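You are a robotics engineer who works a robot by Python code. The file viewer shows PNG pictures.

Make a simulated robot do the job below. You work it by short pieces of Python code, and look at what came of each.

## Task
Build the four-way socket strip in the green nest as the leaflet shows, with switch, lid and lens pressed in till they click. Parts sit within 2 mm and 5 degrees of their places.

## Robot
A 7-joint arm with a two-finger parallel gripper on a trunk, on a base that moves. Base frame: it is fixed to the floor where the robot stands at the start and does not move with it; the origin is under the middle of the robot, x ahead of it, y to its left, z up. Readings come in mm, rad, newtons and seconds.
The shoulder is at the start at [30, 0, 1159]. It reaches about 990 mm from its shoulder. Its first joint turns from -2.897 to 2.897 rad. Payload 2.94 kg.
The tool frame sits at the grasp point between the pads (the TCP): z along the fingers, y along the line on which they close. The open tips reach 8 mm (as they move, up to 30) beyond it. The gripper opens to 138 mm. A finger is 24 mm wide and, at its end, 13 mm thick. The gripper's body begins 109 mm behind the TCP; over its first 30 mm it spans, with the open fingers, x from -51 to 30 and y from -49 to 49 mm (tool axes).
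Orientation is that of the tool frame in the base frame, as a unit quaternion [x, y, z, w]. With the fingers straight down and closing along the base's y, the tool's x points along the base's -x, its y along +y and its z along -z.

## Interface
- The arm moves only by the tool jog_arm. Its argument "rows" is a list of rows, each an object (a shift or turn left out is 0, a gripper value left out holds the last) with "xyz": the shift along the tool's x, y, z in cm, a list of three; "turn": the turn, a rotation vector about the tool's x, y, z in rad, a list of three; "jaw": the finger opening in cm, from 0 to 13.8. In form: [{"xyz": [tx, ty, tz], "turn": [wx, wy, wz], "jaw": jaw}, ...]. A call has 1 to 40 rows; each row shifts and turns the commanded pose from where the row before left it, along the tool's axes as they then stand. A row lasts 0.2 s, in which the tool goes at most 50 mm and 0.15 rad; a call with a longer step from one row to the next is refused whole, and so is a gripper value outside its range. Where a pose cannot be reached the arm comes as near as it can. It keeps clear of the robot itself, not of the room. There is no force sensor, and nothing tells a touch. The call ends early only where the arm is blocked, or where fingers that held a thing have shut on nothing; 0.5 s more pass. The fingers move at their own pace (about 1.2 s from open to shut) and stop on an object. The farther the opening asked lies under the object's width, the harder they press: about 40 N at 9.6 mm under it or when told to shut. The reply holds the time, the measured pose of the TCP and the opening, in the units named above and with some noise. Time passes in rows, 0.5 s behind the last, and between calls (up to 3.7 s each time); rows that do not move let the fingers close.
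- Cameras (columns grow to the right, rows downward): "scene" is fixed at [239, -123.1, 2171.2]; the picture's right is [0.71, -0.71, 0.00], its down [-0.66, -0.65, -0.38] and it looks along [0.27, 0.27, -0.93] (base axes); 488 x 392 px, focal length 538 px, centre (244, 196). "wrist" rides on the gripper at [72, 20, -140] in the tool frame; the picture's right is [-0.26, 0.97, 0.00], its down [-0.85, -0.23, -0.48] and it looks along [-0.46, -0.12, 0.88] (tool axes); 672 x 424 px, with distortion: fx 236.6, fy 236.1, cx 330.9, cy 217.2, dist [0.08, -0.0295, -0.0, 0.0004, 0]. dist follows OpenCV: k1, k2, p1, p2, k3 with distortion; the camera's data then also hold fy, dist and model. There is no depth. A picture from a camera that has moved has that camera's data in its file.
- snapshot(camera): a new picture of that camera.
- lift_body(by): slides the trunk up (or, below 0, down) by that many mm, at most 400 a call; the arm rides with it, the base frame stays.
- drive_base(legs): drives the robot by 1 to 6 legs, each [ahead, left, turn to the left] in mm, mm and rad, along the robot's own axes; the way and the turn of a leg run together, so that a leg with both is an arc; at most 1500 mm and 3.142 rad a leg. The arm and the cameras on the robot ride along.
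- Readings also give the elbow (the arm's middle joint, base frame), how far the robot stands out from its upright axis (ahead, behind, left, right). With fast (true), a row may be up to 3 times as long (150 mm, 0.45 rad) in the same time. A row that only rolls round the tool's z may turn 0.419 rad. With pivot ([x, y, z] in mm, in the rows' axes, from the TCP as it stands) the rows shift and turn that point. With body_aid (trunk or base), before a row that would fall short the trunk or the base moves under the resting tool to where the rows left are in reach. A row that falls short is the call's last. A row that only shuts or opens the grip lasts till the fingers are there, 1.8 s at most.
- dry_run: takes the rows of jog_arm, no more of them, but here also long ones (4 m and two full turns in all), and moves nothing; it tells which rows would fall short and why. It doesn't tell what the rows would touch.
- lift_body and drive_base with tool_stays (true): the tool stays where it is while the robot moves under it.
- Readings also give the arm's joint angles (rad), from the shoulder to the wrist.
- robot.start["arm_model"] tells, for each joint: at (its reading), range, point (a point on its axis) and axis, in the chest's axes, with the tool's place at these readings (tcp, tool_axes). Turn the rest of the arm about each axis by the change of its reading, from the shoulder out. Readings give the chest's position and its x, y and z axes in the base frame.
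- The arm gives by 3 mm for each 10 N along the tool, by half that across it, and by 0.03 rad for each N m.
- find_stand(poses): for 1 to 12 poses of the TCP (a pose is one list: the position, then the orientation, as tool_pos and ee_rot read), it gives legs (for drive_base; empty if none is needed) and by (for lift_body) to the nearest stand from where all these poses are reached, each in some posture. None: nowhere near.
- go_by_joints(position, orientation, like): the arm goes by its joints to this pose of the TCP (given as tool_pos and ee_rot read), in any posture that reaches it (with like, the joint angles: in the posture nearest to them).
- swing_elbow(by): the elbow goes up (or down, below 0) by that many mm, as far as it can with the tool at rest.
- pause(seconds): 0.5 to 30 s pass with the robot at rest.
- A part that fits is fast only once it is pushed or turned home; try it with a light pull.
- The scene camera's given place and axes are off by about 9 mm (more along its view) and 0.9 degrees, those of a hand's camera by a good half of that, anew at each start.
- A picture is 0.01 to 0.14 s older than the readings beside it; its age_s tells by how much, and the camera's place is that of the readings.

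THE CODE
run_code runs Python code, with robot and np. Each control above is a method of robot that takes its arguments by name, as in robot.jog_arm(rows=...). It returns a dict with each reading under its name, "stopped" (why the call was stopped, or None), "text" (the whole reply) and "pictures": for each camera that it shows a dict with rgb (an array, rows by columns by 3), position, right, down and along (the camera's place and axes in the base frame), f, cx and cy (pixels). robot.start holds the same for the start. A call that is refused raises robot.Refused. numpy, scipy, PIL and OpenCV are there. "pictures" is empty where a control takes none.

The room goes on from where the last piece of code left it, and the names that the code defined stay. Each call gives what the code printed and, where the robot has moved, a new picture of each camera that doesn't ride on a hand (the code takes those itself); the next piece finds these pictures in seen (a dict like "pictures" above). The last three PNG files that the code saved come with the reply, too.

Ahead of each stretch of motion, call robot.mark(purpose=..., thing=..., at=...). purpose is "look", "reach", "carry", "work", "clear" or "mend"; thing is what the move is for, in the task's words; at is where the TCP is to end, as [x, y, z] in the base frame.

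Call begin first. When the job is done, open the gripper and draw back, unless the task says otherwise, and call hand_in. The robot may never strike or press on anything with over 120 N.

Request:
begin()

```text
The code runs in /workdir/runs/start0.
time: 0.0
tool_pos: [327.7, 282.2, 1067.7]
ee_rot: [0.0, 1.0, 0.0, 0.0]
gripper_width: 138.1
joint angles: [-0.984, 0.194, -0.253, 1.976, 0.058, 0.979, 0.703]
elbow: [93.4, 82.2, 1508.4]
trunk travel left (down, up): [-379.0, 74.0]
robot x, y, heading: [1.9, -0.1, 0.004]
stands out: [380.0, 283.0, 375.0, 283.0]
chest position: [1.0, 0.4, 1159.7]
chest axes: [[1.0, 0.0, 0.0], [0.0, 1.0, 0.0], [0.0, 0.0, 1.0]]
at 0 s; pictures: scene
```

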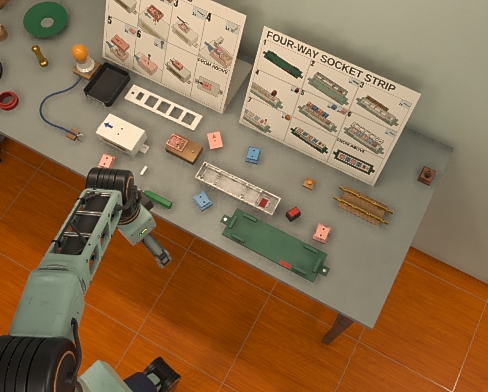

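```python
import json
from PIL import Image
s=robot.start
for k,v in s.items():
    if k!='pictures': print(k, v)
for k,v in s['pictures'].items():
    print(k,{a:(b if a!='rgb' else b.shape) for a,b in v.items()})
r=robot.snapshot(camera='wrist')
print(r['text'])
for k,v in r['pictures'].items():
    print(k,{a:(b if a!='rgb' else b.shape) for a,b in v.items()})
Image.fromarray(r['pictures']['wrist']['rgb']).resize((1344,848),Image.LANCZOS).save('w.png')
Image.fromarray(s['pictures']['scene']['rgb']).resize((1464,1176),Image.LANCZOS).save('s.png')
print([m for m in dir(robot) if not m.startswith('_')])
```

```text
stopped None
text time: 0.0
tool_pos: [327.7, 282.2, 1067.7]
ee_rot: [0.0, 1.0, 0.0, 0.0]
gripper_width: 138.1
joint angles: [-0.984, 0.194, -0.253, 1.976, 0.058, 0.979, 0.703]
elbow: [93.4, 82.2, 1508.4]
trunk travel left (down, up): [-379.0, 74.0]
robot x, y, heading: [1.9, -0.1, 0.004]
stands out: [380.0, 283.0, 375.0, 283.0]
chest position: [1.0, 0.4, 1159.7]
chest axes: [[1.0, 0.0, 0.0], [0.0, 1.0, 0.0], [0.0, 0.0, 1.0]]
time 0.0
tool_pos [327.7, 282.2, 1067.7]
ee_rot [0.0, 1.0, 0.0, 0.0]
gripper_width 138.1
joint angles [-0.984, 0.194, -0.253, 1.976, 0.058, 0.979, 0.703]
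elbow [93.4, 82.2, 1508.4]
trunk travel left (down, up) [-379.0, 74.0]
robot x, y, heading [1.9, -0.1, 0.004]
stands out [380.0, 283.0, 375.0, 283.0]
chest position [1.0, 0.4, 1159.7]
chest axes [[1.0, 0.0, 0.0], [0.0, 1.0, 0.0], [0.0, 0.0, 1.0]]
arm_model {'at': [-0.98437, 0.19321, -0.2529, 1.97589, 0.05812, 0.9793, 0.70337], 'range': [[-2.86234, 2.86234], [-1.46608, 2.05949], [-2.56563, 2.56563], [0.03491, 2.56563], [-2.86234, 2.86234], [-2.00713, 2.00713], [-3.00197, 3.00197]], 'point': [[30.0, 0.0, -140.0], [30.0, 0.0, 0.0], [41.5, 17.3, 106.0], [93.4, 79.9, 346.9], [177.5, 153.9, 312.8], [328.2, 281.7, 180.1], [328.2, 281.7, 110.1]], 'axis': [[0.0, 0.0, -1.0], [-0.8329, 0.5534, 0.0], [0.1063, 0.16, 0.9814], [-0.6705, 0.7404, -0.0481], [0.633, 0.537, -0.5576], [-0.6469, 0.7626, 0.0001], [-0.0001, 0.0, -1.0]], 'slides': [False, False, False, False, False, False, False], 'tcp': [328.1, 281.7, -91.9], 'tool_axes': [[-1.0, -0.0001, 0.0001], [-0.0001, 1.0, 0.0], [-0.0001, 0.0, -1.0]]}
scene {'position': array([ 239. , -123.1, 2171.2]), 'right': array([ 0.7069, -0.7073,  0.    ]), 'down': array([-0.6551, -0.6547, -0.3772]), 'along': array([ 0.2668,  0.2666, -0.9261]), 'f': 538.5, 'cx': 244.0, 'cy': 196.0, 'age_s': 0.035, 'rgb': (392, 488, 3)}
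wrist {'position': array([ 256.2,  301.7, 1207.4]), 'right': array([2.610e-01, 9.653e-01, 2.000e-04]), 'down': array([ 0.8486, -0.2296,  0.4766]), 'along': array([ 0.4601, -0.1242, -0.8792]), 'f': 236.6, 'cx': 330.9, 'cy': 217.2, 'fy': 236.1, 'dist': array([ 0.08  , -0.0295, -0.    ,  0.0004,  0.    ]), 'model': 'radial', 'age_s': 0.043, 'rgb': (424, 672, 3)}
taken
wrist {'position': array([ 256.2,  301.7, 1207.4]), 'right': array([2.610e-01, 9.653e-01, 2.000e-04]), 'down': array([ 0.8486, -0.2296,  0.4766]), 'along': array([ 0.4601, -0.1242, -0.8792]), 'f': 236.6, 'cx': 330.9, 'cy': 217.2, 'fy': 236.1, 'dist': array([ 0.08  , -0.0295, -0.    ,  0.0004,  0.    ]), 'model': 'radial', 'age_s': 0.043, 'rgb': (424, 672, 3)}
['Refused', 'start']
at 0 s; pictures: w.png, s.png
```

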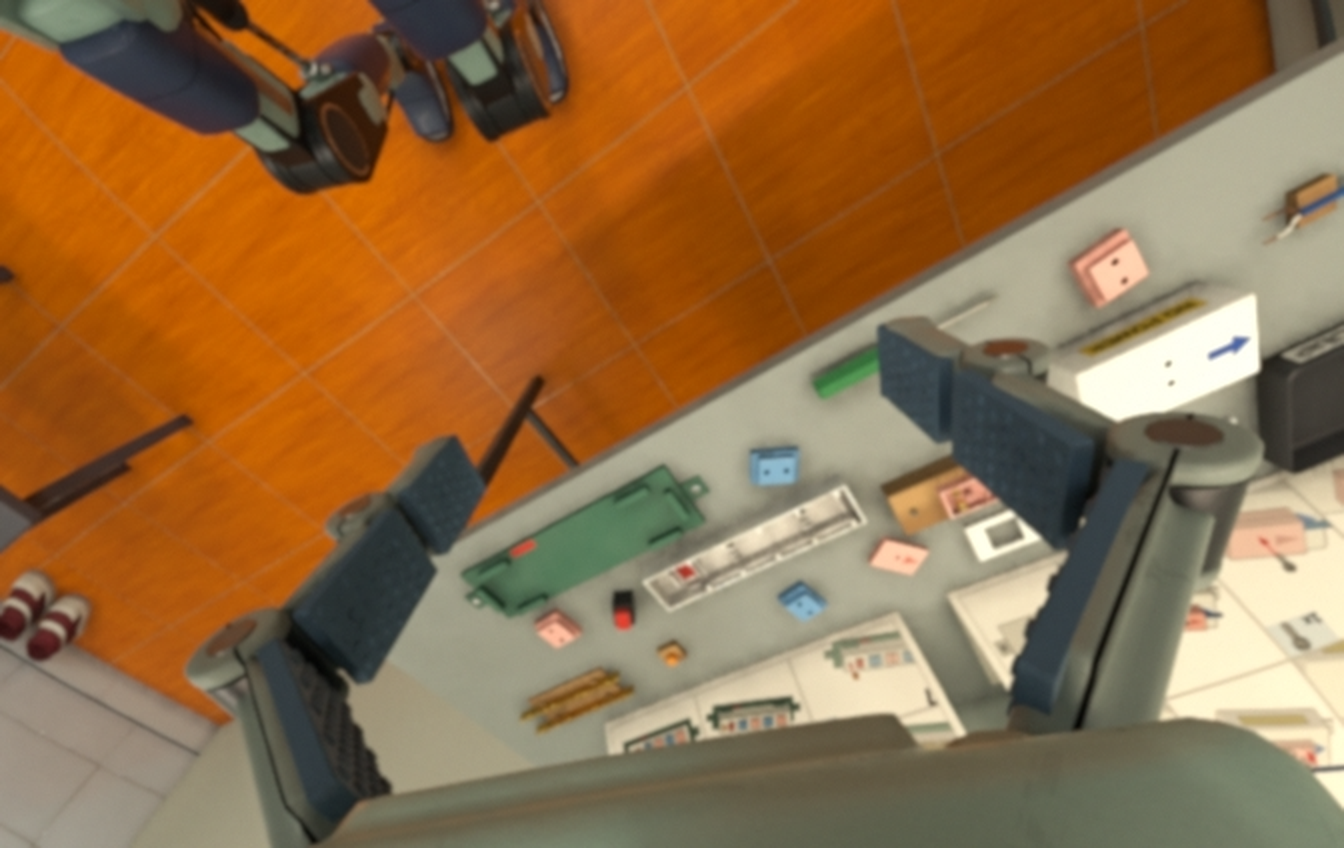

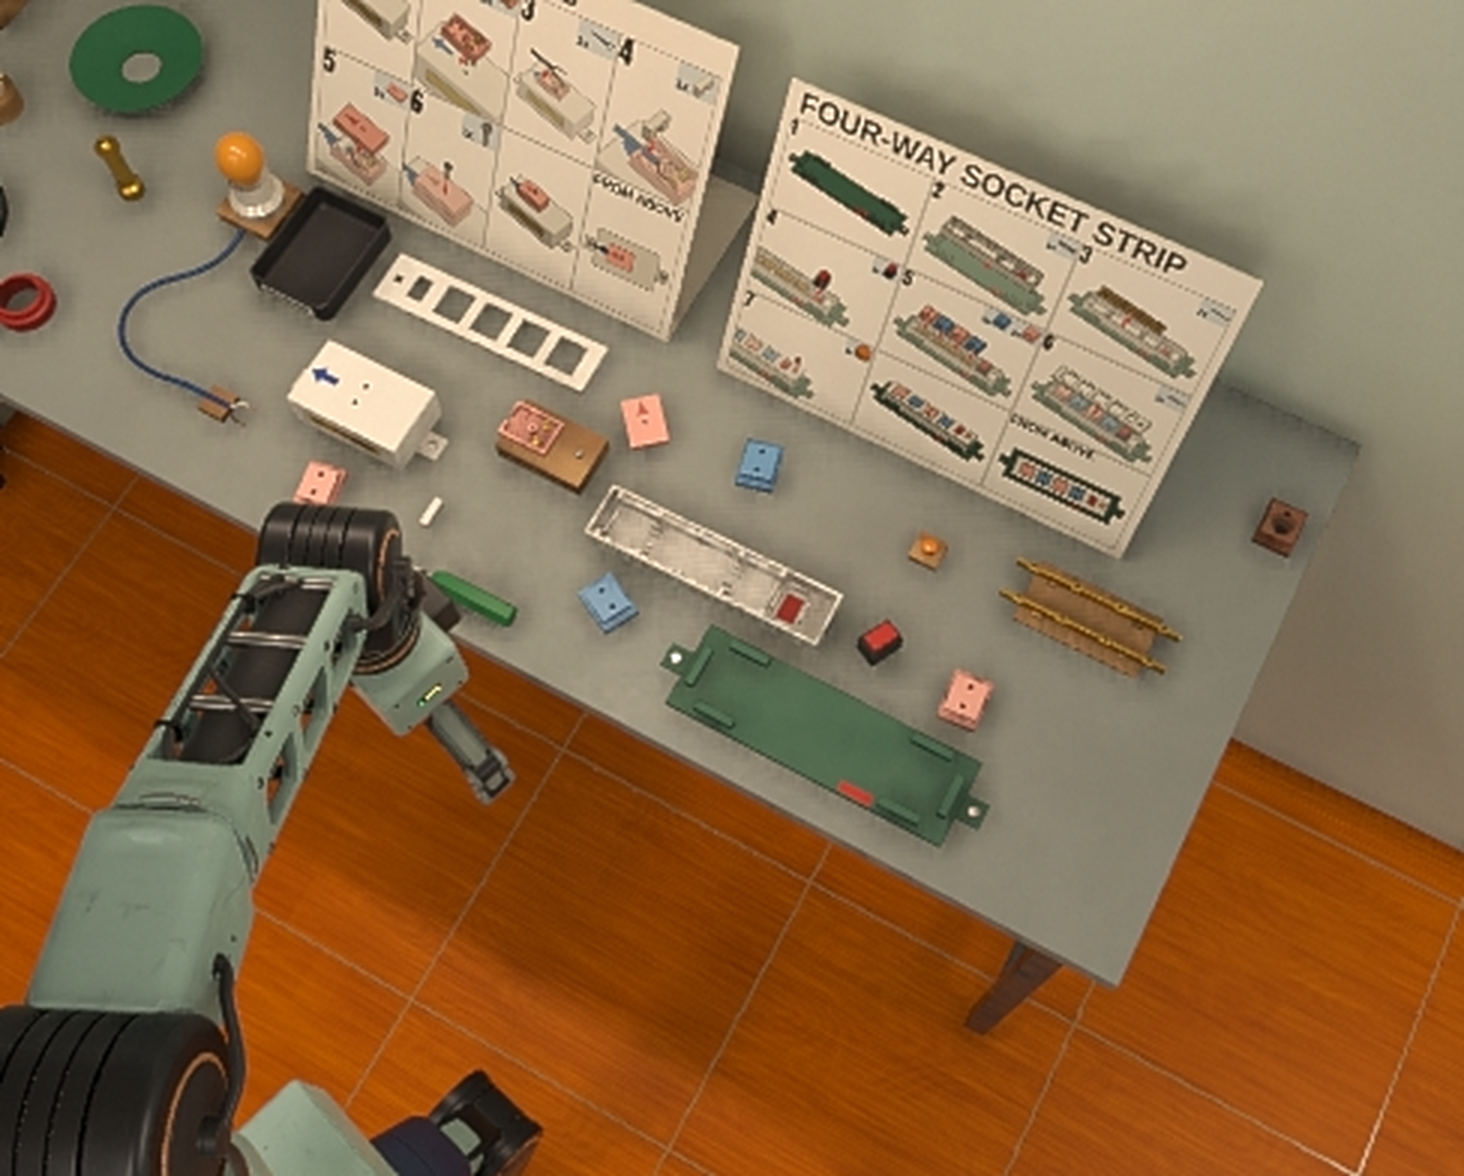

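```python
import cv2
from scipy.spatial.transform import Rotation as Rot
def snap(cam,n=1):
    ims=[]
    for i in range(n):
        r=robot.snapshot(camera=cam); p=r['pictures'][cam]; ims.append(p['rgb'].astype(np.float32))
    p=dict(p); p['rgb']=np.clip(np.mean(ims,0)+.5,0,255).astype(np.uint8); p['f32']=np.mean(ims,0)
    return p
def crop(p,box,k,name,grid=False):
    im=p['rgb'] if isinstance(p,dict) else p
    x0,y0,x1,y1=box
    c=cv2.resize(im[y0:y1,x0:x1],None,fx=k,fy=k,interpolation=cv2.INTER_CUBIC)
    if grid:
        for x in range((x0//10+1)*10,x1,10):
            X=int((x-x0+.5)*k); cv2.line(c,(X,0),(X,8),(255,255,0),1); cv2.putText(c,str(x),(X-12,20),0,.4,(255,255,0),1)
        for y in range((y0//10+1)*10,y1,10):
            Y=int((y-y0+.5)*k); cv2.line(c,(0,Y),(8,Y),(255,255,0),1); cv2.putText(c,str(y),(10,Y+4),0,.4,(255,255,0),1)
    Image.fromarray(c).save(name)
S0=snap('scene',12); W0=snap('wrist',8)
print(r.keys())
crop(S0,(232,20,428,190),7,'a.png',True)
crop(S0,(180,135,400,290),6,'b.png',True)
crop(S0,(70,60,250,215),7,'c.png',True)
```

```text
dict_keys(['stopped', 'text', 'taken', 'pictures'])
at 0 s; pictures: a.png, b.png, c.png
```

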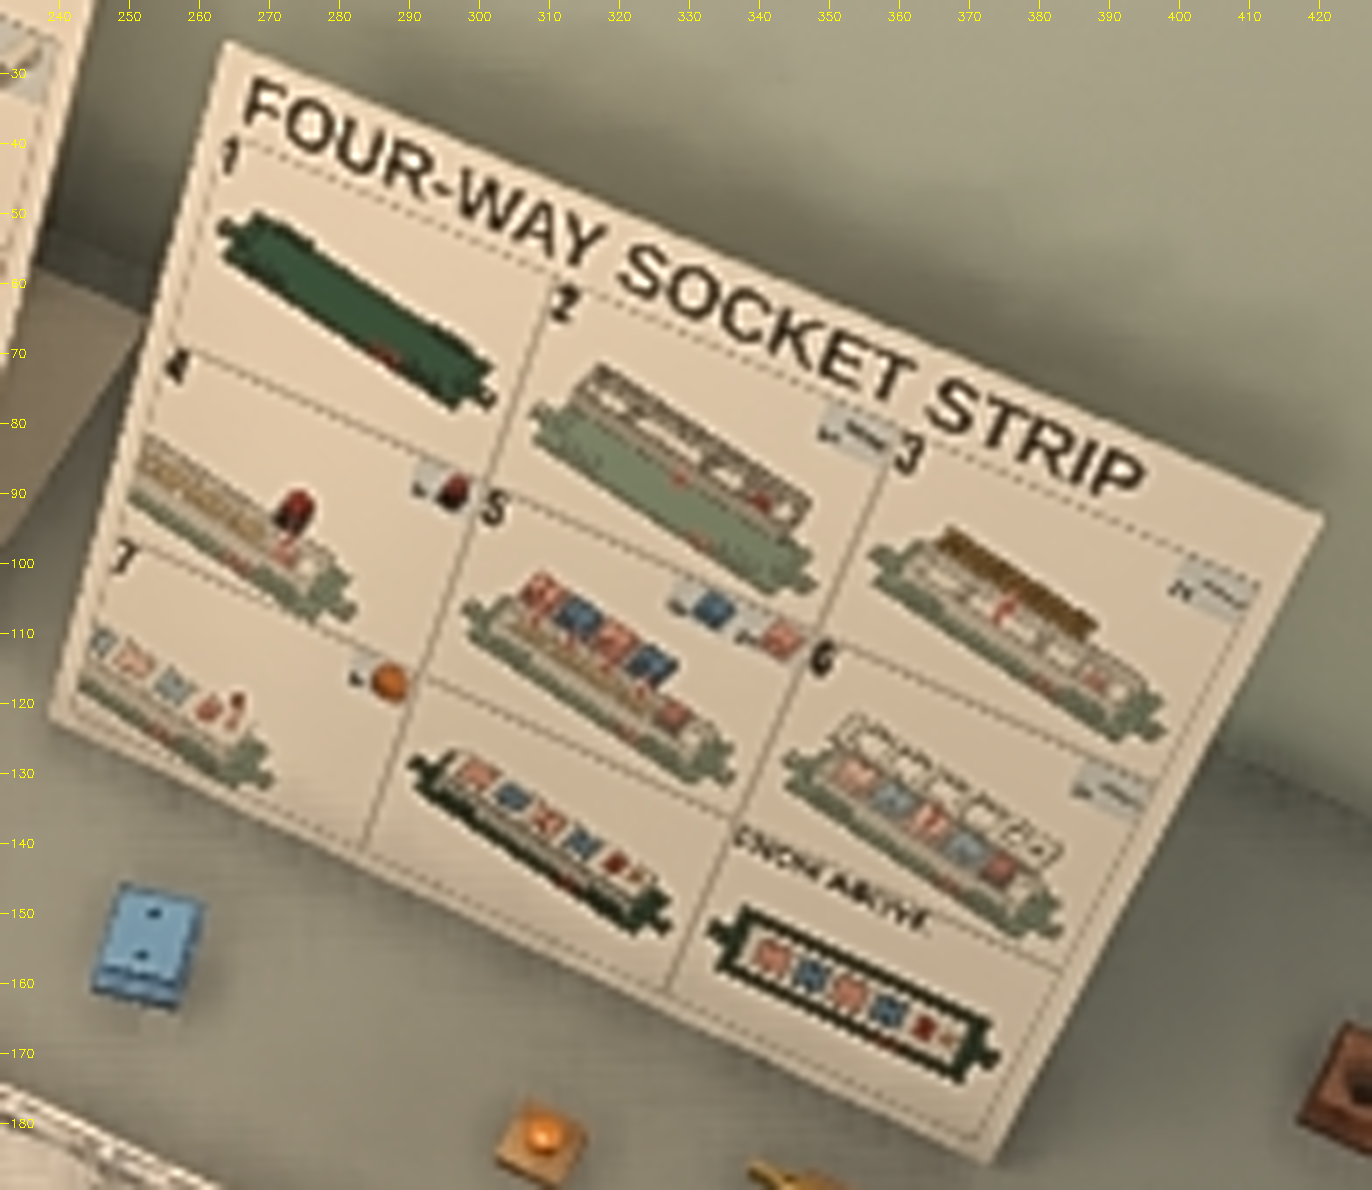

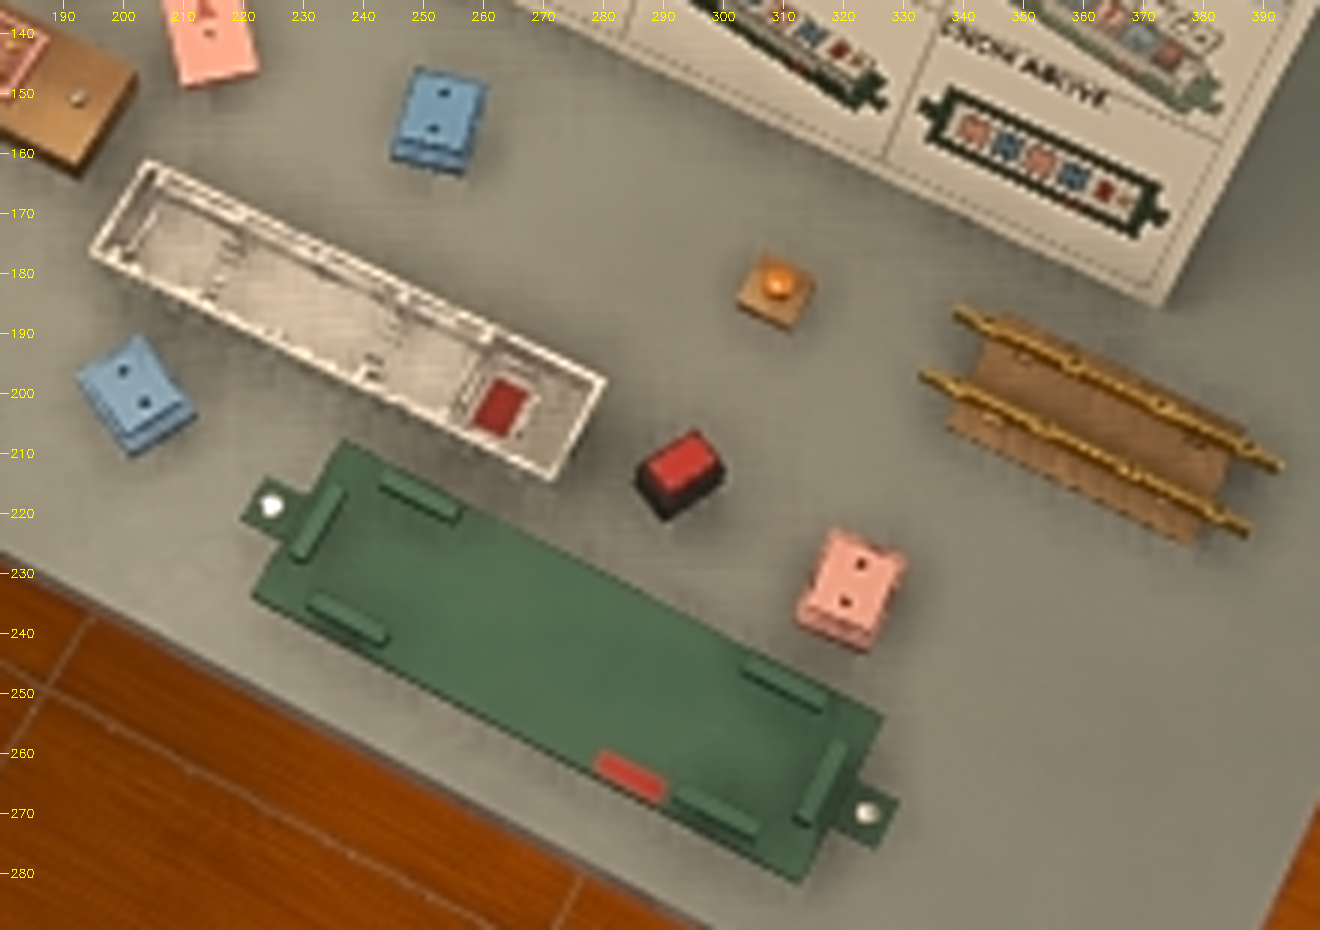

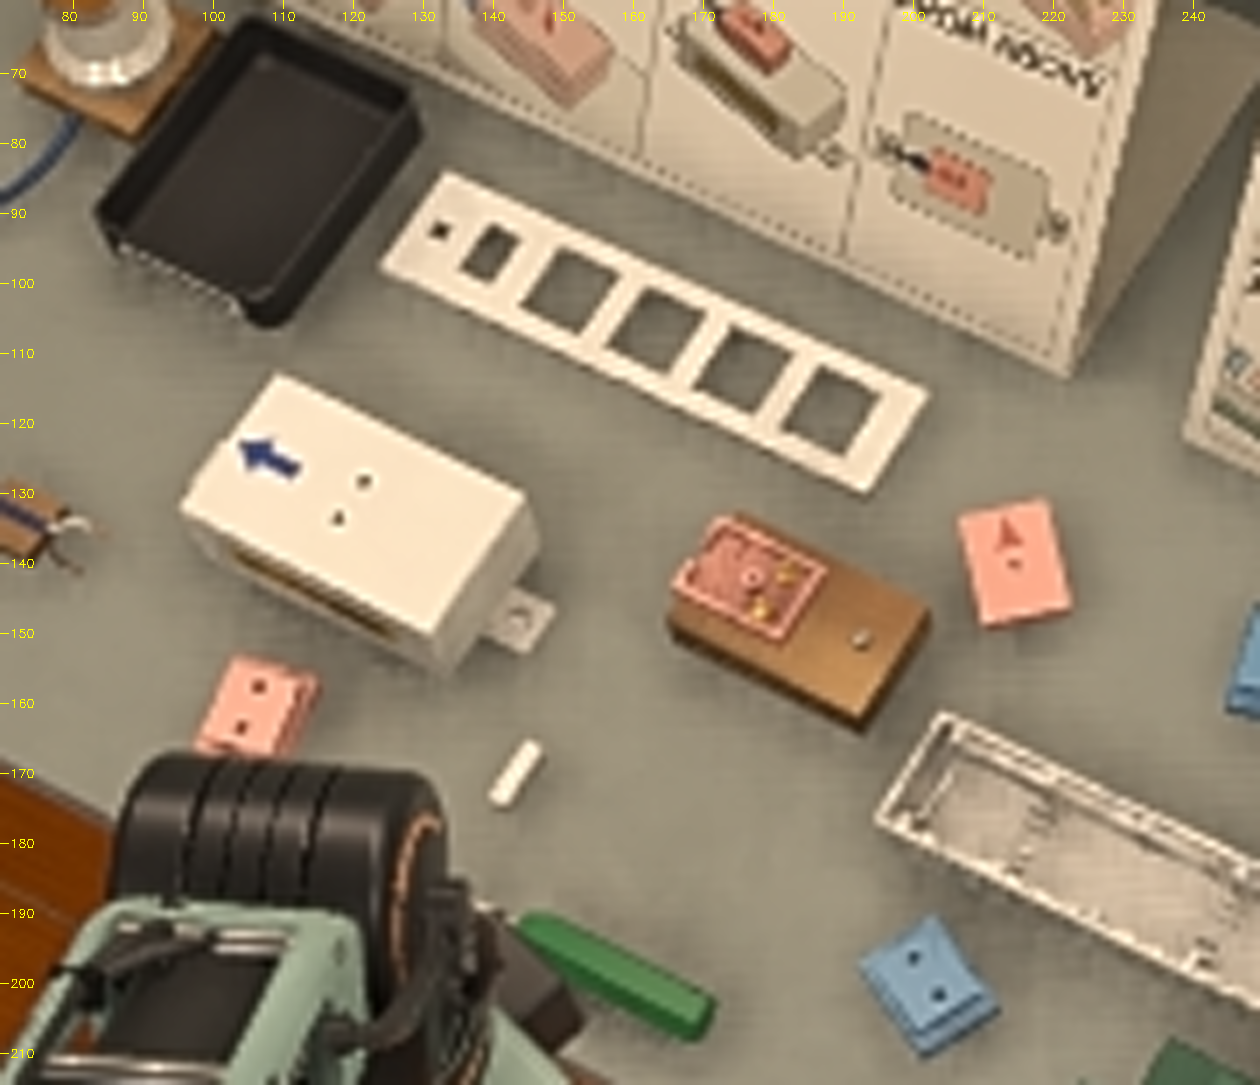

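```python
crop(W0,(220,210,450,380),6,'a.png',True)
crop(W0,(400,70,672,300),5,'b.png',True)
def K_of(p):
    return np.array([[p['f'],0,p['cx']],[0,p.get('fy',p['f']),p['cy']],[0,0,1.]]), np.array(p.get('dist',np.zeros(5)),float)
def Rcam(p):
    M=np.stack([p['right'],p['down'],p['along']],1).astype(float)
    u,_,vt=np.linalg.svd(M); return u@vt
def ray(p,uv):
    K,d=K_of(p)
    uv=np.array(uv,float).reshape(-1,1,2)
    n=cv2.undistortPointsIter(uv,K,d,None,None,(3,50,1e-9)).reshape(-1,2) if hasattr(cv2,'undistortPointsIter') else cv2.undistortPoints(uv,K,d).reshape(-1,2)
    v=np.c_[n,np.ones(len(n))]@Rcam(p).T
    return v/np.linalg.norm(v,axis=1,keepdims=True)
def onz(p,uv,z):
    v=ray(p,uv); o=np.array(p['position'],float)
    return (o+v*((z-o[2])/v[:,2])[:,None]).squeeze()
def proj(p,X):
    K,d=K_of(p); X=np.array(X,float).reshape(-1,3)
    c=(X-p['position'])@Rcam(p)
    return cv2.projectPoints(c,np.zeros(3),np.zeros(3),K,d)[0].reshape(-1,2)
def tri(obs):
    A=np.zeros((3,3));b=np.zeros(3)
    for p,uv in obs:
        v=ray(p,uv)[0];M=np.eye(3)-np.outer(v,v);A+=M;b+=M@p['position']
    X=np.linalg.solve(A,b)
    return X,[ (proj(p,X)[0]-uv).round(1) for p,uv in obs]
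np.set_printoptions(precision=2,suppress=True)
```

```text
at 0 s; pictures: a.png, b.png
```

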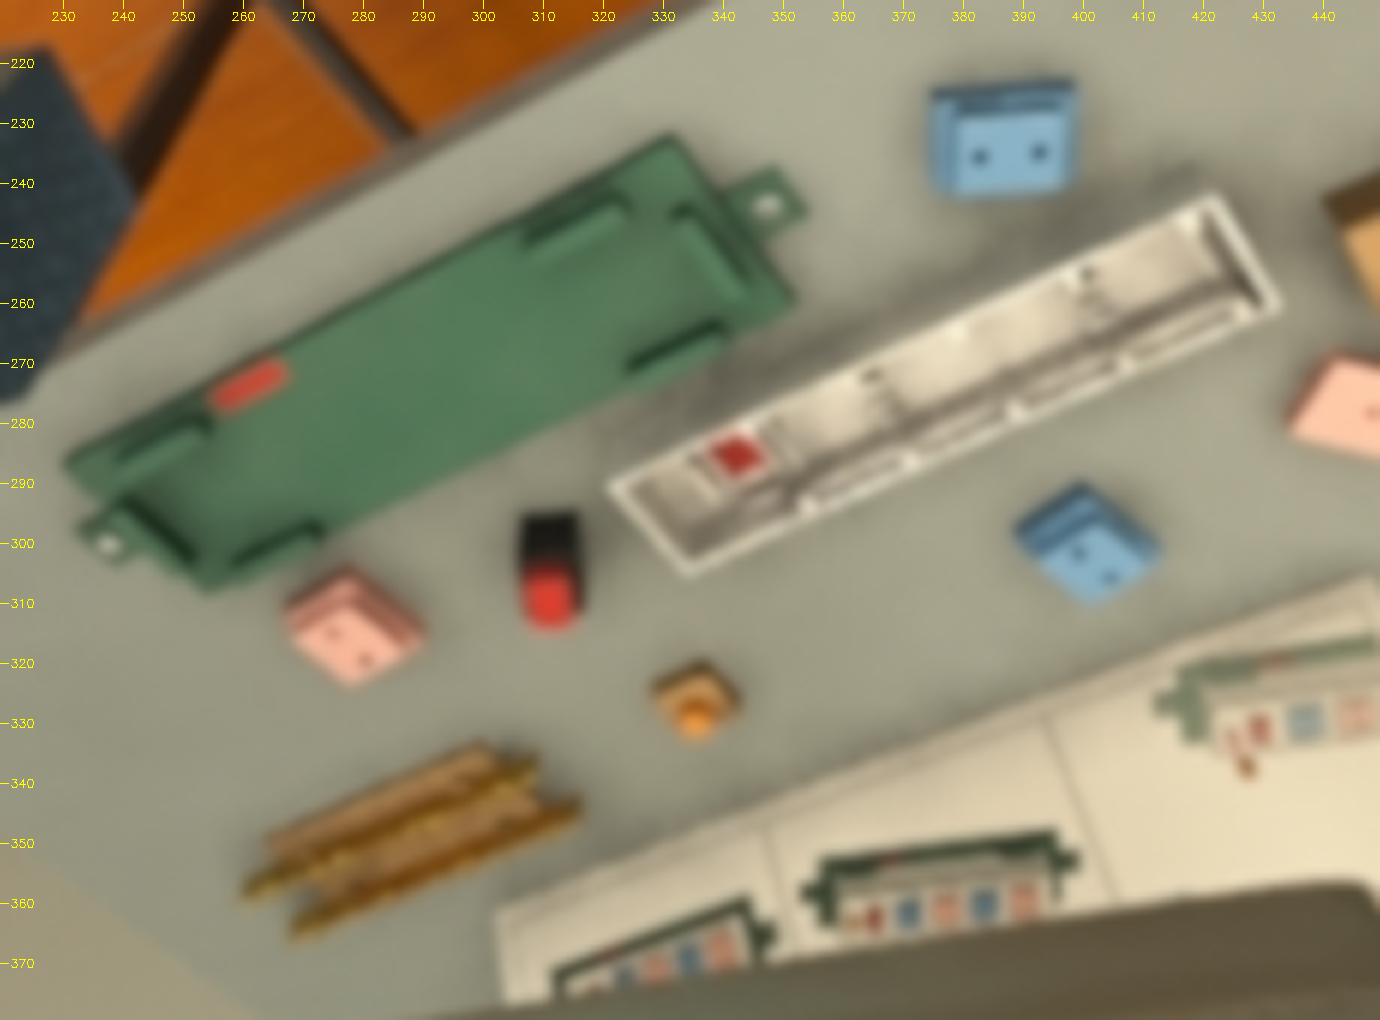

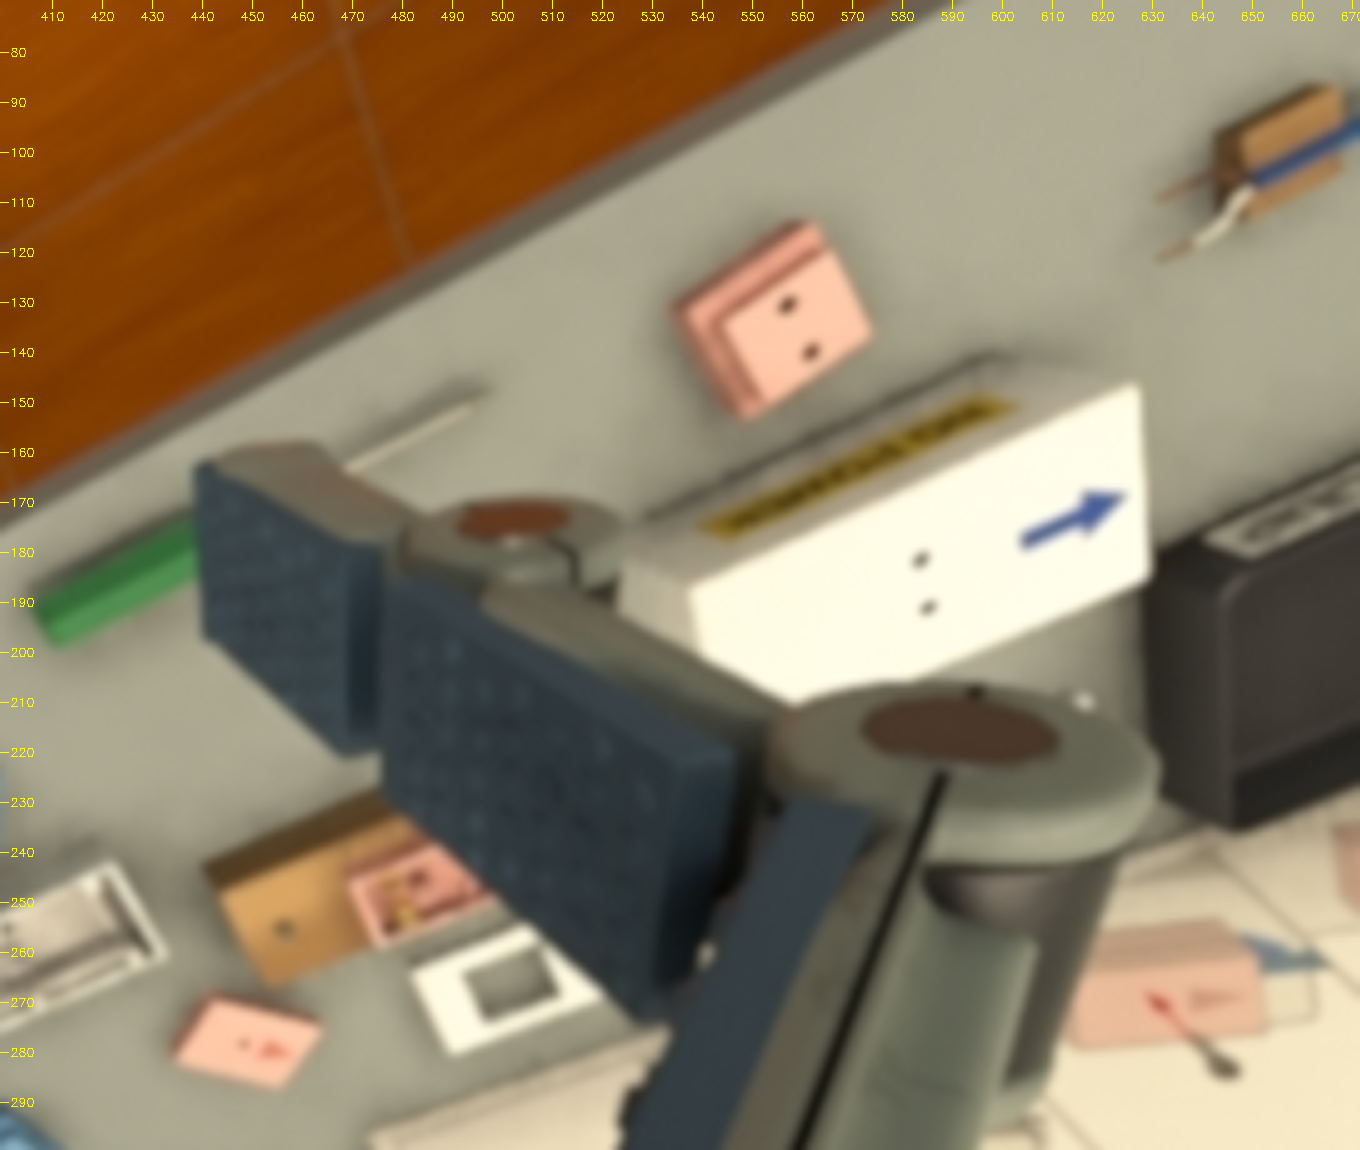

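```python
def uc(box,k,X,Y): return np.array([box[0]+X/k-.5,box[1]+Y/k-.5])
sb=lambda X,Y:uc((180,135),6,X,Y); sc=lambda X,Y:uc((70,60),7,X,Y); sa=lambda X,Y:uc((232,20),7,X,Y)
wa=lambda X,Y:uc((220,210),6,X,Y); wb=lambda X,Y:uc((400,70),5,X,Y)
C0={'screwL':(sb(271,505),wa(767,204)),'screwR':(sb(867,812),wa(108,545)),'red':(sb(630,776),wa(249,385)),
'hFL':(sb(91,253),wa(1215,194)),'hBL':(sb(149,160),wa(1281,308)),'hBR':(sb(606,380),wa(688,577)),'hFR':(sb(553,480),wa(608,485)),
'b1a':(sb(123,371),wa(1040,153)),'b1b':(sb(144,402),wa(980,157)),'b2a':(sb(444,93),wa(1110,578)),'b2b':(sb(433,128),wa(1079,553)),
'p1a':(sb(861,564),wa(366,660)),'p1b':(sb(846,601),wa(334,634)),'p2a':(sc(259,687),wb(811,352)),'p2b':(sc(241,727),wb(788,305)),
'lens':(sb(777,281),wa(696,722)),'sw':(sb(682,461),wa(549,603)),'lidBR':(sc(930,395),wb(454,1053)),'lidFR':(sc(866,493),wb(411,968)),
'cardBR':(sa(990,1165),wa(495,912)),'t1':(sc(363,481),wb(928,607)),'t2':(sc(338,518),wb(921,559)),
'nFL':(sb(251,596),wa(672,135)),'nFR':(sb(800,884),wa(64,463))}
for k,(a,b) in C0.items():
    print(k,*tri([(S0,a),(W0,b)]))
```

```text
screwL [550.58 262.26 787.29] [array([0.1, 1.4]), array([1.5, 0.9])]
screwR [630.53 -24.85 801.73] [array([-0.2,  1.5]), array([1.3, 1.1])]
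red [569.87  58.92 801.14] [array([-0.2,  1.5]), array([1.3, 1.1])]
hFL [579.28 411.9  793.44] [array([0.1, 0.2]), array([0.4, 0.1])]
hBL [630.61 427.21 798.11] [array([-0.1, -0.1]), array([-0.2, -0. ])]
hBR [695.75 192.53 812.21] [array([0.1, 0.6]), array([0.7, 0.4])]
hFR [643.7  175.74 810.26] [array([0.1, 1.1]), array([1.1, 0.7])]
b1a [548.69 357.4  792.21] [array([0.2, 0.6]), array([0.9, 0.3])]
b1b [543.82 337.73 794.93] [array([0.3, 1. ]), array([1.3, 0.5])]
b2a [753.8 352.6 797.7] [array([0.1, 0.2]), array([0.3, 0.1])]
b2b [736.64 342.82 798.08] [array([0.2, 0.3]), array([0.4, 0.1])]
p1a [712.42  52.13 807.84] [array([0., 1.]), array([0.9, 0.6])]
p1b [694.62  45.21 807.91] [array([0. , 1.1]), array([1. , 0.7])]
p2a [440.34 644.27 783.29] [array([-2.2, -0.3]), array([-4.2,  3. ])]
p2b [423.71 637.1  780.19] [array([-2.3, -0.2]), array([-4.2,  3.3])]
lens [789.71 171.93 804.18] [array([0.2, 0.8]), array([0.8, 0.5])]
sw [688.14 139.24 819.55] [array([0.1, 1. ]), array([1. , 0.7])]
lidBR [733.39 549.15 781.67] [array([-0.8, -0.8]), array([-1.8, -0. ])]
lidFR [684.1  535.28 775.22] [array([-0.5, -0.4]), array([-1., -0.])]
cardBR [910.64  39.94 791.89] [array([0.1, 0.6]), array([0.5, 0.3])]
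t1 [526.48 668.85 815.92] [array([-1.9, -0.5]), array([-4.1,  1.9])]
t2 [508.02 663.58 815.1 ] [array([-2.1, -0.5]), array([-4.4,  2.3])]
nFL [513.04 237.14 788.98] [array([-0. ,  1.5]), array([1.6, 1.2])]
nFR [587.93 -24.78 798.75] [array([-0.2,  1.2]), array([1. , 0.9])]
at 0 s; pictures: none, as the robot has not moved
```

```python
for i in range(5):
    p=robot.snapshot(camera='wrist')['pictures']['wrist']; print(p['position'],p['along']*1000,p['right']*1000,p['age_s'], np.abs(p['rgb'].astype(float)-W0['f32']).mean())
th=np.radians(15.5); V=np.array([np.cos(th),np.sin(th),0]); U=np.array([np.sin(th),-np.cos(th),0]); Z=np.array([0,0,1.])
def uvz(X): X=np.array(X,float); return np.stack([X@U,X@V,X@Z],-1)
for n,px,z in [('edge1',(372,329),795),('edge2',(180,226),785),('edge3',(0,132),775),('bars',(363,205),810),('lid',(163,107),780),('cardTL',(263,25),1000),('leg',(326,343),0)]:
    X=onz(S0,px,z); print(n,X,uvz(X))
R0=Rot.from_quat([0,1,0,0])
def Ryaw(d): return Rot.from_euler('z',d,degrees=True)*R0
poses=[[637,302,820]+list(Ryaw(-74.5).as_quat()),[590,119,820]+list(Ryaw(-74.5).as_quat()),[850,25,830]+list(Ryaw(-70).as_quat()),[850,25,920]+list(Ryaw(-70).as_quat()),[678,655,810]+list(Ryaw(105).as_quat()),[432,640,820]+list(Ryaw(-70).as_quat())]
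print(robot.find_stand(poses=[[float(a) for a in p] for p in poses]))
```

```text
[ 256.2  301.7 1207.4] [ 460.1 -124.2 -879.2] [261.  965.3   0.2] 0.043 1.233370506467131
[ 256.2  301.7 1207.4] [ 460.1 -124.2 -879.2] [261.  965.3   0.2] 0.043 3.5211388198656035
[ 256.2  301.7 1207.4] [ 460.1 -124.2 -879.2] [261.  965.3   0.2] 0.043 2.869704363909479
[ 256.2  301.7 1207.4] [ 460.1 -124.2 -879.2] [261.  965.3   0.2] 0.043 6.776110836187856
[ 256.2  301.7 1207.4] [ 460.1 -124.2 -879.2] [261.  965.3   0.2] 0.043 0.8242653992119646
edge1 [ 607.64 -208.43  795.  ] [363.23 529.84 795.  ]
edge2 [453.1  336.77 785.  ] [-203.43  526.62  785.  ]
edge3 [277.58 930.29 775.  ] [-822.28  516.09  775.  ]
bars [840.54  21.97 810.  ] [203.45 815.84 810.  ]
lid [671.81 651.93 780.  ] [-448.69  821.6   780.  ]
cardTL [ 964.87  529.87 1000.  ] [-252.74 1071.38 1000.  ]
leg [ 651.72 -164.87    0.  ] [333.04 583.96   0.  ]
{'stopped': None, 'text': 'legs: [[300.0, 225.0, 0.0]]\nby: 0.0', 'legs': [[300.0, 225.0, 0.0]], 'by': 0.0, 'pictures': {}}
at 0 s; pictures: scene
```

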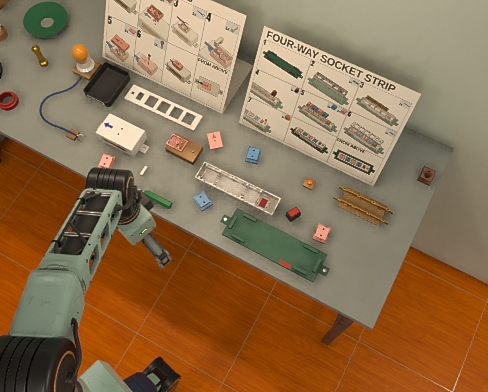

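```python
PIC={'S0':S0,'W0':W0}
W0['tcp']=np.array(s['tool_pos']);W0['q']=np.array(s['ee_rot']);W0['w']=138.1
robot.mark(purpose='reach',thing='housing of the socket strip',at=[528,467,1068])
last=robot.drive_base(legs=[[205,180,0]])
print(last['text'])
def wsnap(name,n=6):
    p=snap('wrist',n); p['tcp']=np.array(last['tool_pos']);p['q']=np.array(last['ee_rot']);p['w']=last['gripper_width'];p['rd']={k:v for k,v in last.items() if k!='pictures'}
    PIC[name]=p; return p
def show(p,name='w.png',k=2):
    Image.fromarray(cv2.resize(p['rgb'],None,fx=k,fy=k,interpolation=cv2.INTER_CUBIC)).save(name)
W1=wsnap('W1'); show(W1); S1=snap('scene',8); PIC['S1']=S1
print(W1['position'])
```

```text
time: 2.3
tool_pos: [532.1, 462.6, 1067.8]
ee_rot: [-0.004, 1.0, 0.0, 0.0]
gripper_width: 138.1
joint angles: [-0.984, 0.194, -0.253, 1.976, 0.058, 0.979, 0.703]
elbow: [297.7, 260.4, 1505.8]
trunk travel left (down, up): [-379.0, 74.0]
robot x, y, heading: [208.0, 178.0, 0.007]
stands out: [380.0, 283.0, 375.0, 283.0]
chest position: [205.5, 178.9, 1160.1]
chest axes: [[1.0, 0.0066, 0.0002], [-0.0066, 1.0, 0.0002], [-0.0002, -0.0002, 1.0]]
[ 458.5  482.1 1206.7]
at 2 s; pictures: scene, w.png
```

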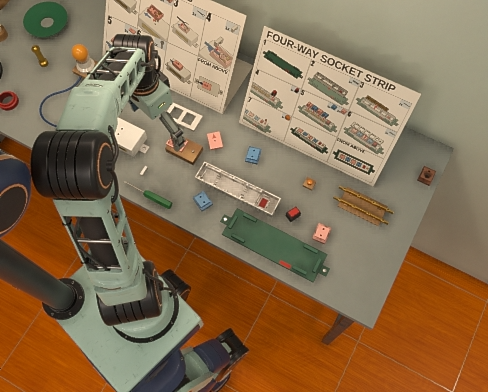

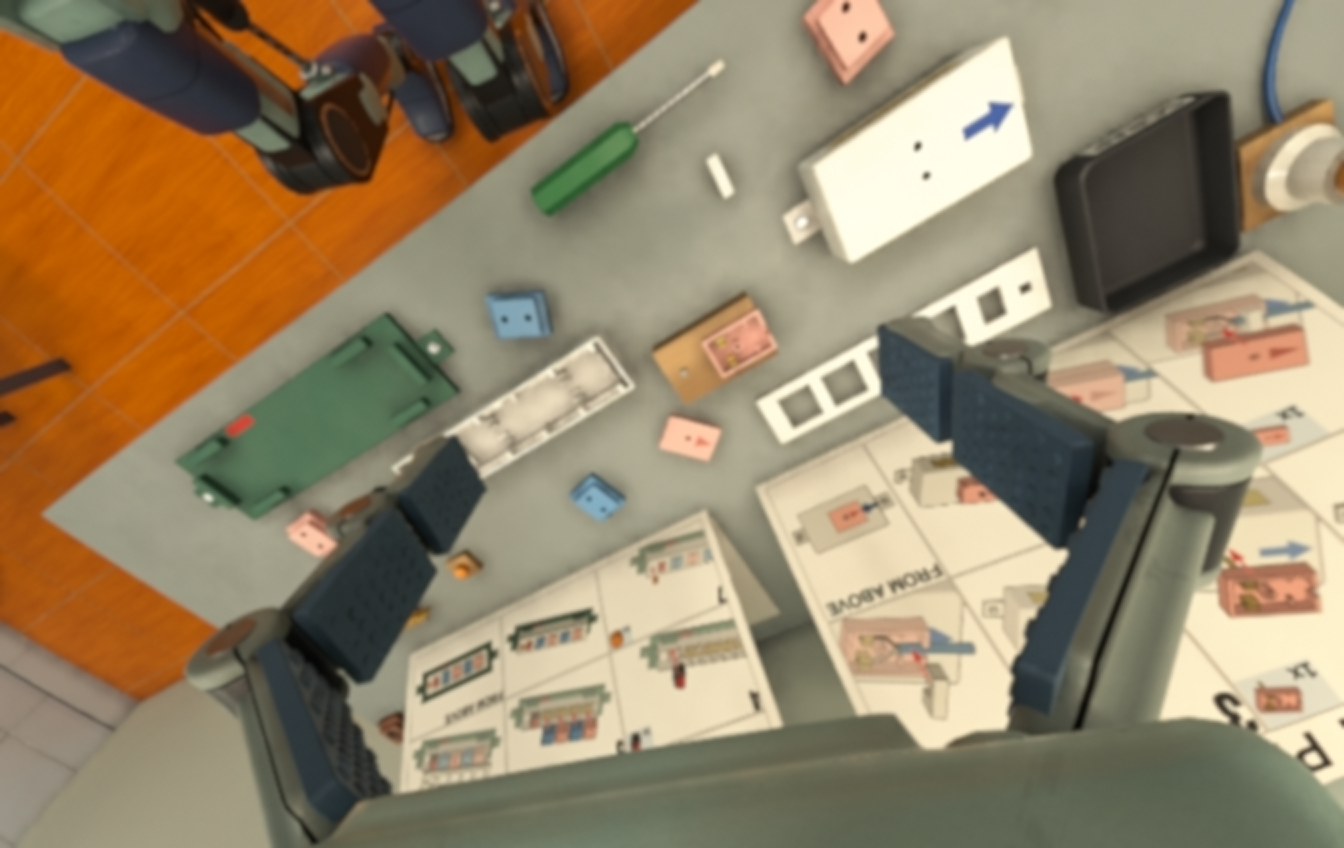

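```python
from scipy.spatial.transform import Slerp
for i in range(3):
    p=robot.snapshot(camera='wrist')['pictures']['wrist']; print(p['position'],p['along']*1000,p['right']*1000,p['age_s'])
print(W1['position'],W1['along']*1000,W1['right']*1000)
# nominal mount
Rm=R0.as_matrix().T@Rcam(W0); tm=np.array([72,20,-140.])
print(Rm*1000, R0.as_matrix().T@(W0['position']-np.array(s['tool_pos'])))
def tool_of(p):
    R=Rcam(p)@Rm.T; return p['position']-R@tm, R
print(tool_of(p)[0],Rot.from_matrix(tool_of(p)[1]).as_quat()*1000)
def plan(p0,Ra,wps,jaw0,vmax=45,wmax=0.14,blend=25,nmin=2):
    # wps: list of (pos,R or None,jaw or None); rounded corners, eased ends
    P=[np.array(p0,float)];Rs=[Ra];J=[jaw0]
    for w in wps:
        P.append(np.array(w[0],float));Rs.append(w[1] if w[1] is not None else Rs[-1]);J.append(w[2] if len(w)>2 and w[2] is not None else J[-1])
    L=[max(np.linalg.norm(P[i+1]-P[i])/vmax,(Rs[i].inv()*Rs[i+1]).magnitude()/wmax,1e-4) for i in range(len(P)-1)]
    c=np.r_[0,np.cumsum(L)];T=c[-1]
    n=max(nmin,int(np.ceil(T+1.2)))
    v=np.minimum(1,np.minimum(np.arange(n)+.6,n-1-np.arange(n)+.5)/1.3); ss=np.cumsum(v)/v.sum()*T
    sl=Slerp(c,Rot.concatenate(Rs));P=np.array(P)
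    f=lambda x:np.array([np.interp(x,c,P[:,k]) for k in range(3)])
    rows=[];pp=P[0];Rp=Ra;path=[]
    for x in ss:
        x=min(x,T);h=min(blend/vmax,x,T-x)
        q=np.mean([f(x+d) for d in np.linspace(-h,h,9)],0);Rq=sl(x)
        row={'xyz':[float(a) for a in Rp.inv().apply(q-pp)/10],'turn':[float(a) for a in (Rp.inv()*Rq).as_rotvec()]}
        i=min(np.searchsorted(c,x-1e-9),len(J)-1)
        if J[i]!=jaw0 or len(set(J))>1: row['jaw']=float(J[max(i,1)]/10)
        rows.append(row);pp=q;Rp=Rq;path.append(q)
    return rows,np.array(path),Rs[-1],J[-1]
CMD={'p':tool_of(p)[0],'R':Rot.from_matrix(tool_of(p)[1]),'j':138}
def yawtilt(R):
    d=R*R0.inv(); return d.as_euler('zyx',degrees=True)
def go(wps,dry=False,**kw):
    global last
    rows,path,Re,je=plan(CMD['p'],CMD['R'],wps,CMD['j'],**kw)
    if dry:
        print(len(rows),robot.dry_run(rows=rows)['text']);return
    last=robot.jog_arm(rows=rows)
    CMD.update(p=path[-1],R=Re,j=je)
    Rme=Rot.from_quat(last['ee_rot'])
    print('rows',len(rows),'t',last['time'],'cmd',path[-1],'meas',last['tool_pos'],'err',np.array(last['tool_pos'])-path[-1],'rot err deg',np.degrees((Rme*Re.inv()).as_rotvec()),'w',last['gripper_width'],'stopped',last['stopped'],'q',last['joint angles'])
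go([([630,305,975],Ryaw(-74.5),85)],dry=True)
go([([630,305,975],Ryaw(105.5),85)],dry=True)
```

```text
[ 458.5  482.1 1206.7] [ 459.8 -122.4 -879.6] [257.  966.4  -0.2] 0.049
[ 458.5  482.1 1206.7] [ 459.8 -122.4 -879.6] [257.  966.4  -0.2] 0.049
[ 458.5  482.1 1206.7] [ 459.8 -122.4 -879.6] [257.  966.4  -0.2] 0.049
[ 458.5  482.1 1206.7] [ 459.8 -122.4 -879.6] [257.  966.4  -0.2]
[[-261.03 -848.63 -460.1 ]
 [ 965.33 -229.58 -124.21]
 [  -0.22 -476.57  879.13]] [  71.5   19.5 -139.7]
[ 530.45  462.38 1066.63] [  -2.08 1000.     -0.07   -0.47]
11 every row is in reach
15 every row is in reach
at 2 s; pictures: scene
```

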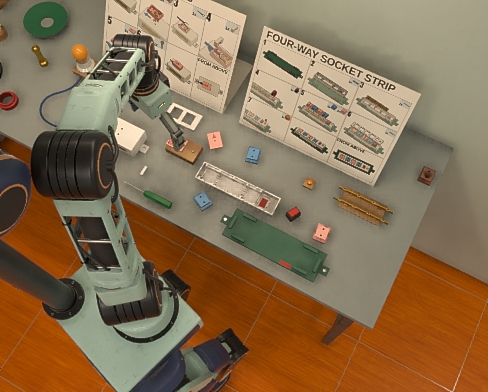

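```python
robot.mark(purpose='reach',thing='housing of the socket strip',at=[635,303,820])
go([([615,335,975],Ryaw(-74.5),85)])
W2=wsnap('W2'); show(W2)
def rep(p):
    t,R=tool_of(p); print('tool by cam',t,yawtilt(Rot.from_matrix(R)),'reading',p['tcp'],yawtilt(Rot.from_quat(p['q'])),'w',p['w'])
rep(W2); print(last['text'])
```

```text
rows 11 t 4.8 cmd [615. 335. 975.] meas [617.7, 335.8, 975.2] err [2.7 0.8 0.2] rot err deg [ 0.02 -0.16  0.03] w 85.0 stopped None q [-0.813, 0.384, -0.499, 2.073, 0.267, 0.742, 1.452]
tool by cam [617.07 336.62 975.58] [-74.45  -0.22   0.02] reading [617.7 335.8 975.2] [-74.47  -0.16   0.02] w 85.0
time: 4.8
tool_pos: [617.7, 335.8, 975.2]
ee_rot: [0.605, 0.796, 0.001, 0.001]
gripper_width: 85.0
joint angles: [-0.813, 0.384, -0.499, 2.073, 0.267, 0.742, 1.452]
elbow: [359.8, 287.6, 1482.1]
joints allow a turn about the tool's z of: [2.269, -5.585]
trunk travel left (down, up): [-379.0, 74.0]
robot x, y, heading: [208.4, 178.3, 0.007]
stands out: [477.0, 283.0, 283.0, 283.0]
chest position: [206.0, 179.4, 1160.1]
chest axes: [[1.0, 0.0066, 0.0], [-0.0066, 1.0, -0.0001], [0.0, 0.0001, 1.0]]
at 5 s; pictures: scene, w.png
```

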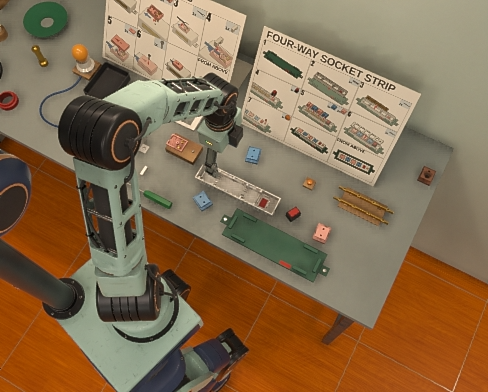

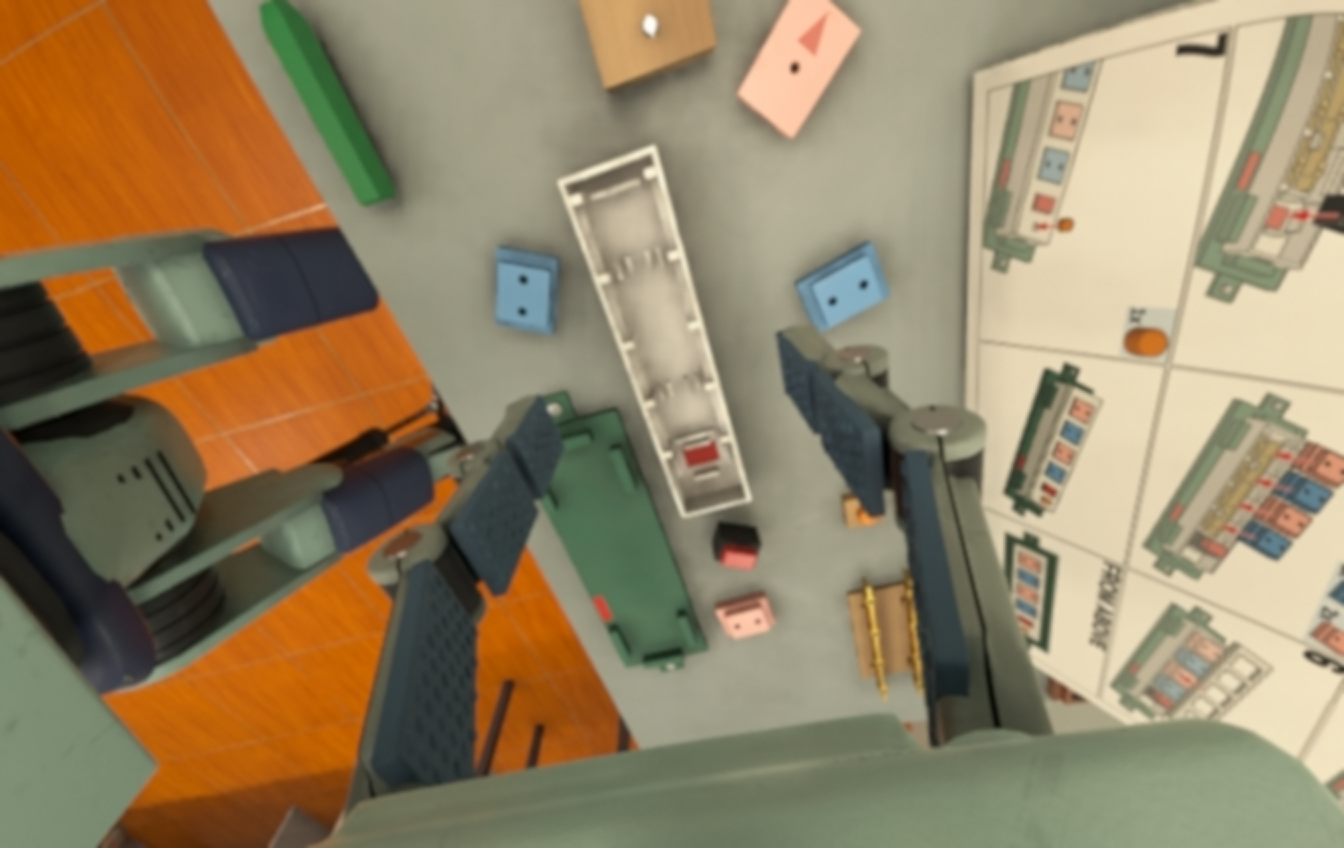

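```python
W2=wsnap('W2',10); rep(W2)
im=np.rot90(W2['rgb'][:,470:672]).copy()
Image.fromarray(cv2.resize(im[:,:380],None,fx=4,fy=4,interpolation=cv2.INTER_CUBIC)).save('a.png')
crop(W2,(235,0,455,180),6,'b.png',True)
crop(W2,(255,175,475,355),6,'c.png',True)
```

```text
tool by cam [617.07 336.62 975.58] [-74.45  -0.22   0.02] reading [617.7 335.8 975.2] [-74.47  -0.16   0.02] w 85.0
at 5 s; pictures: a.png, b.png, c.png
```

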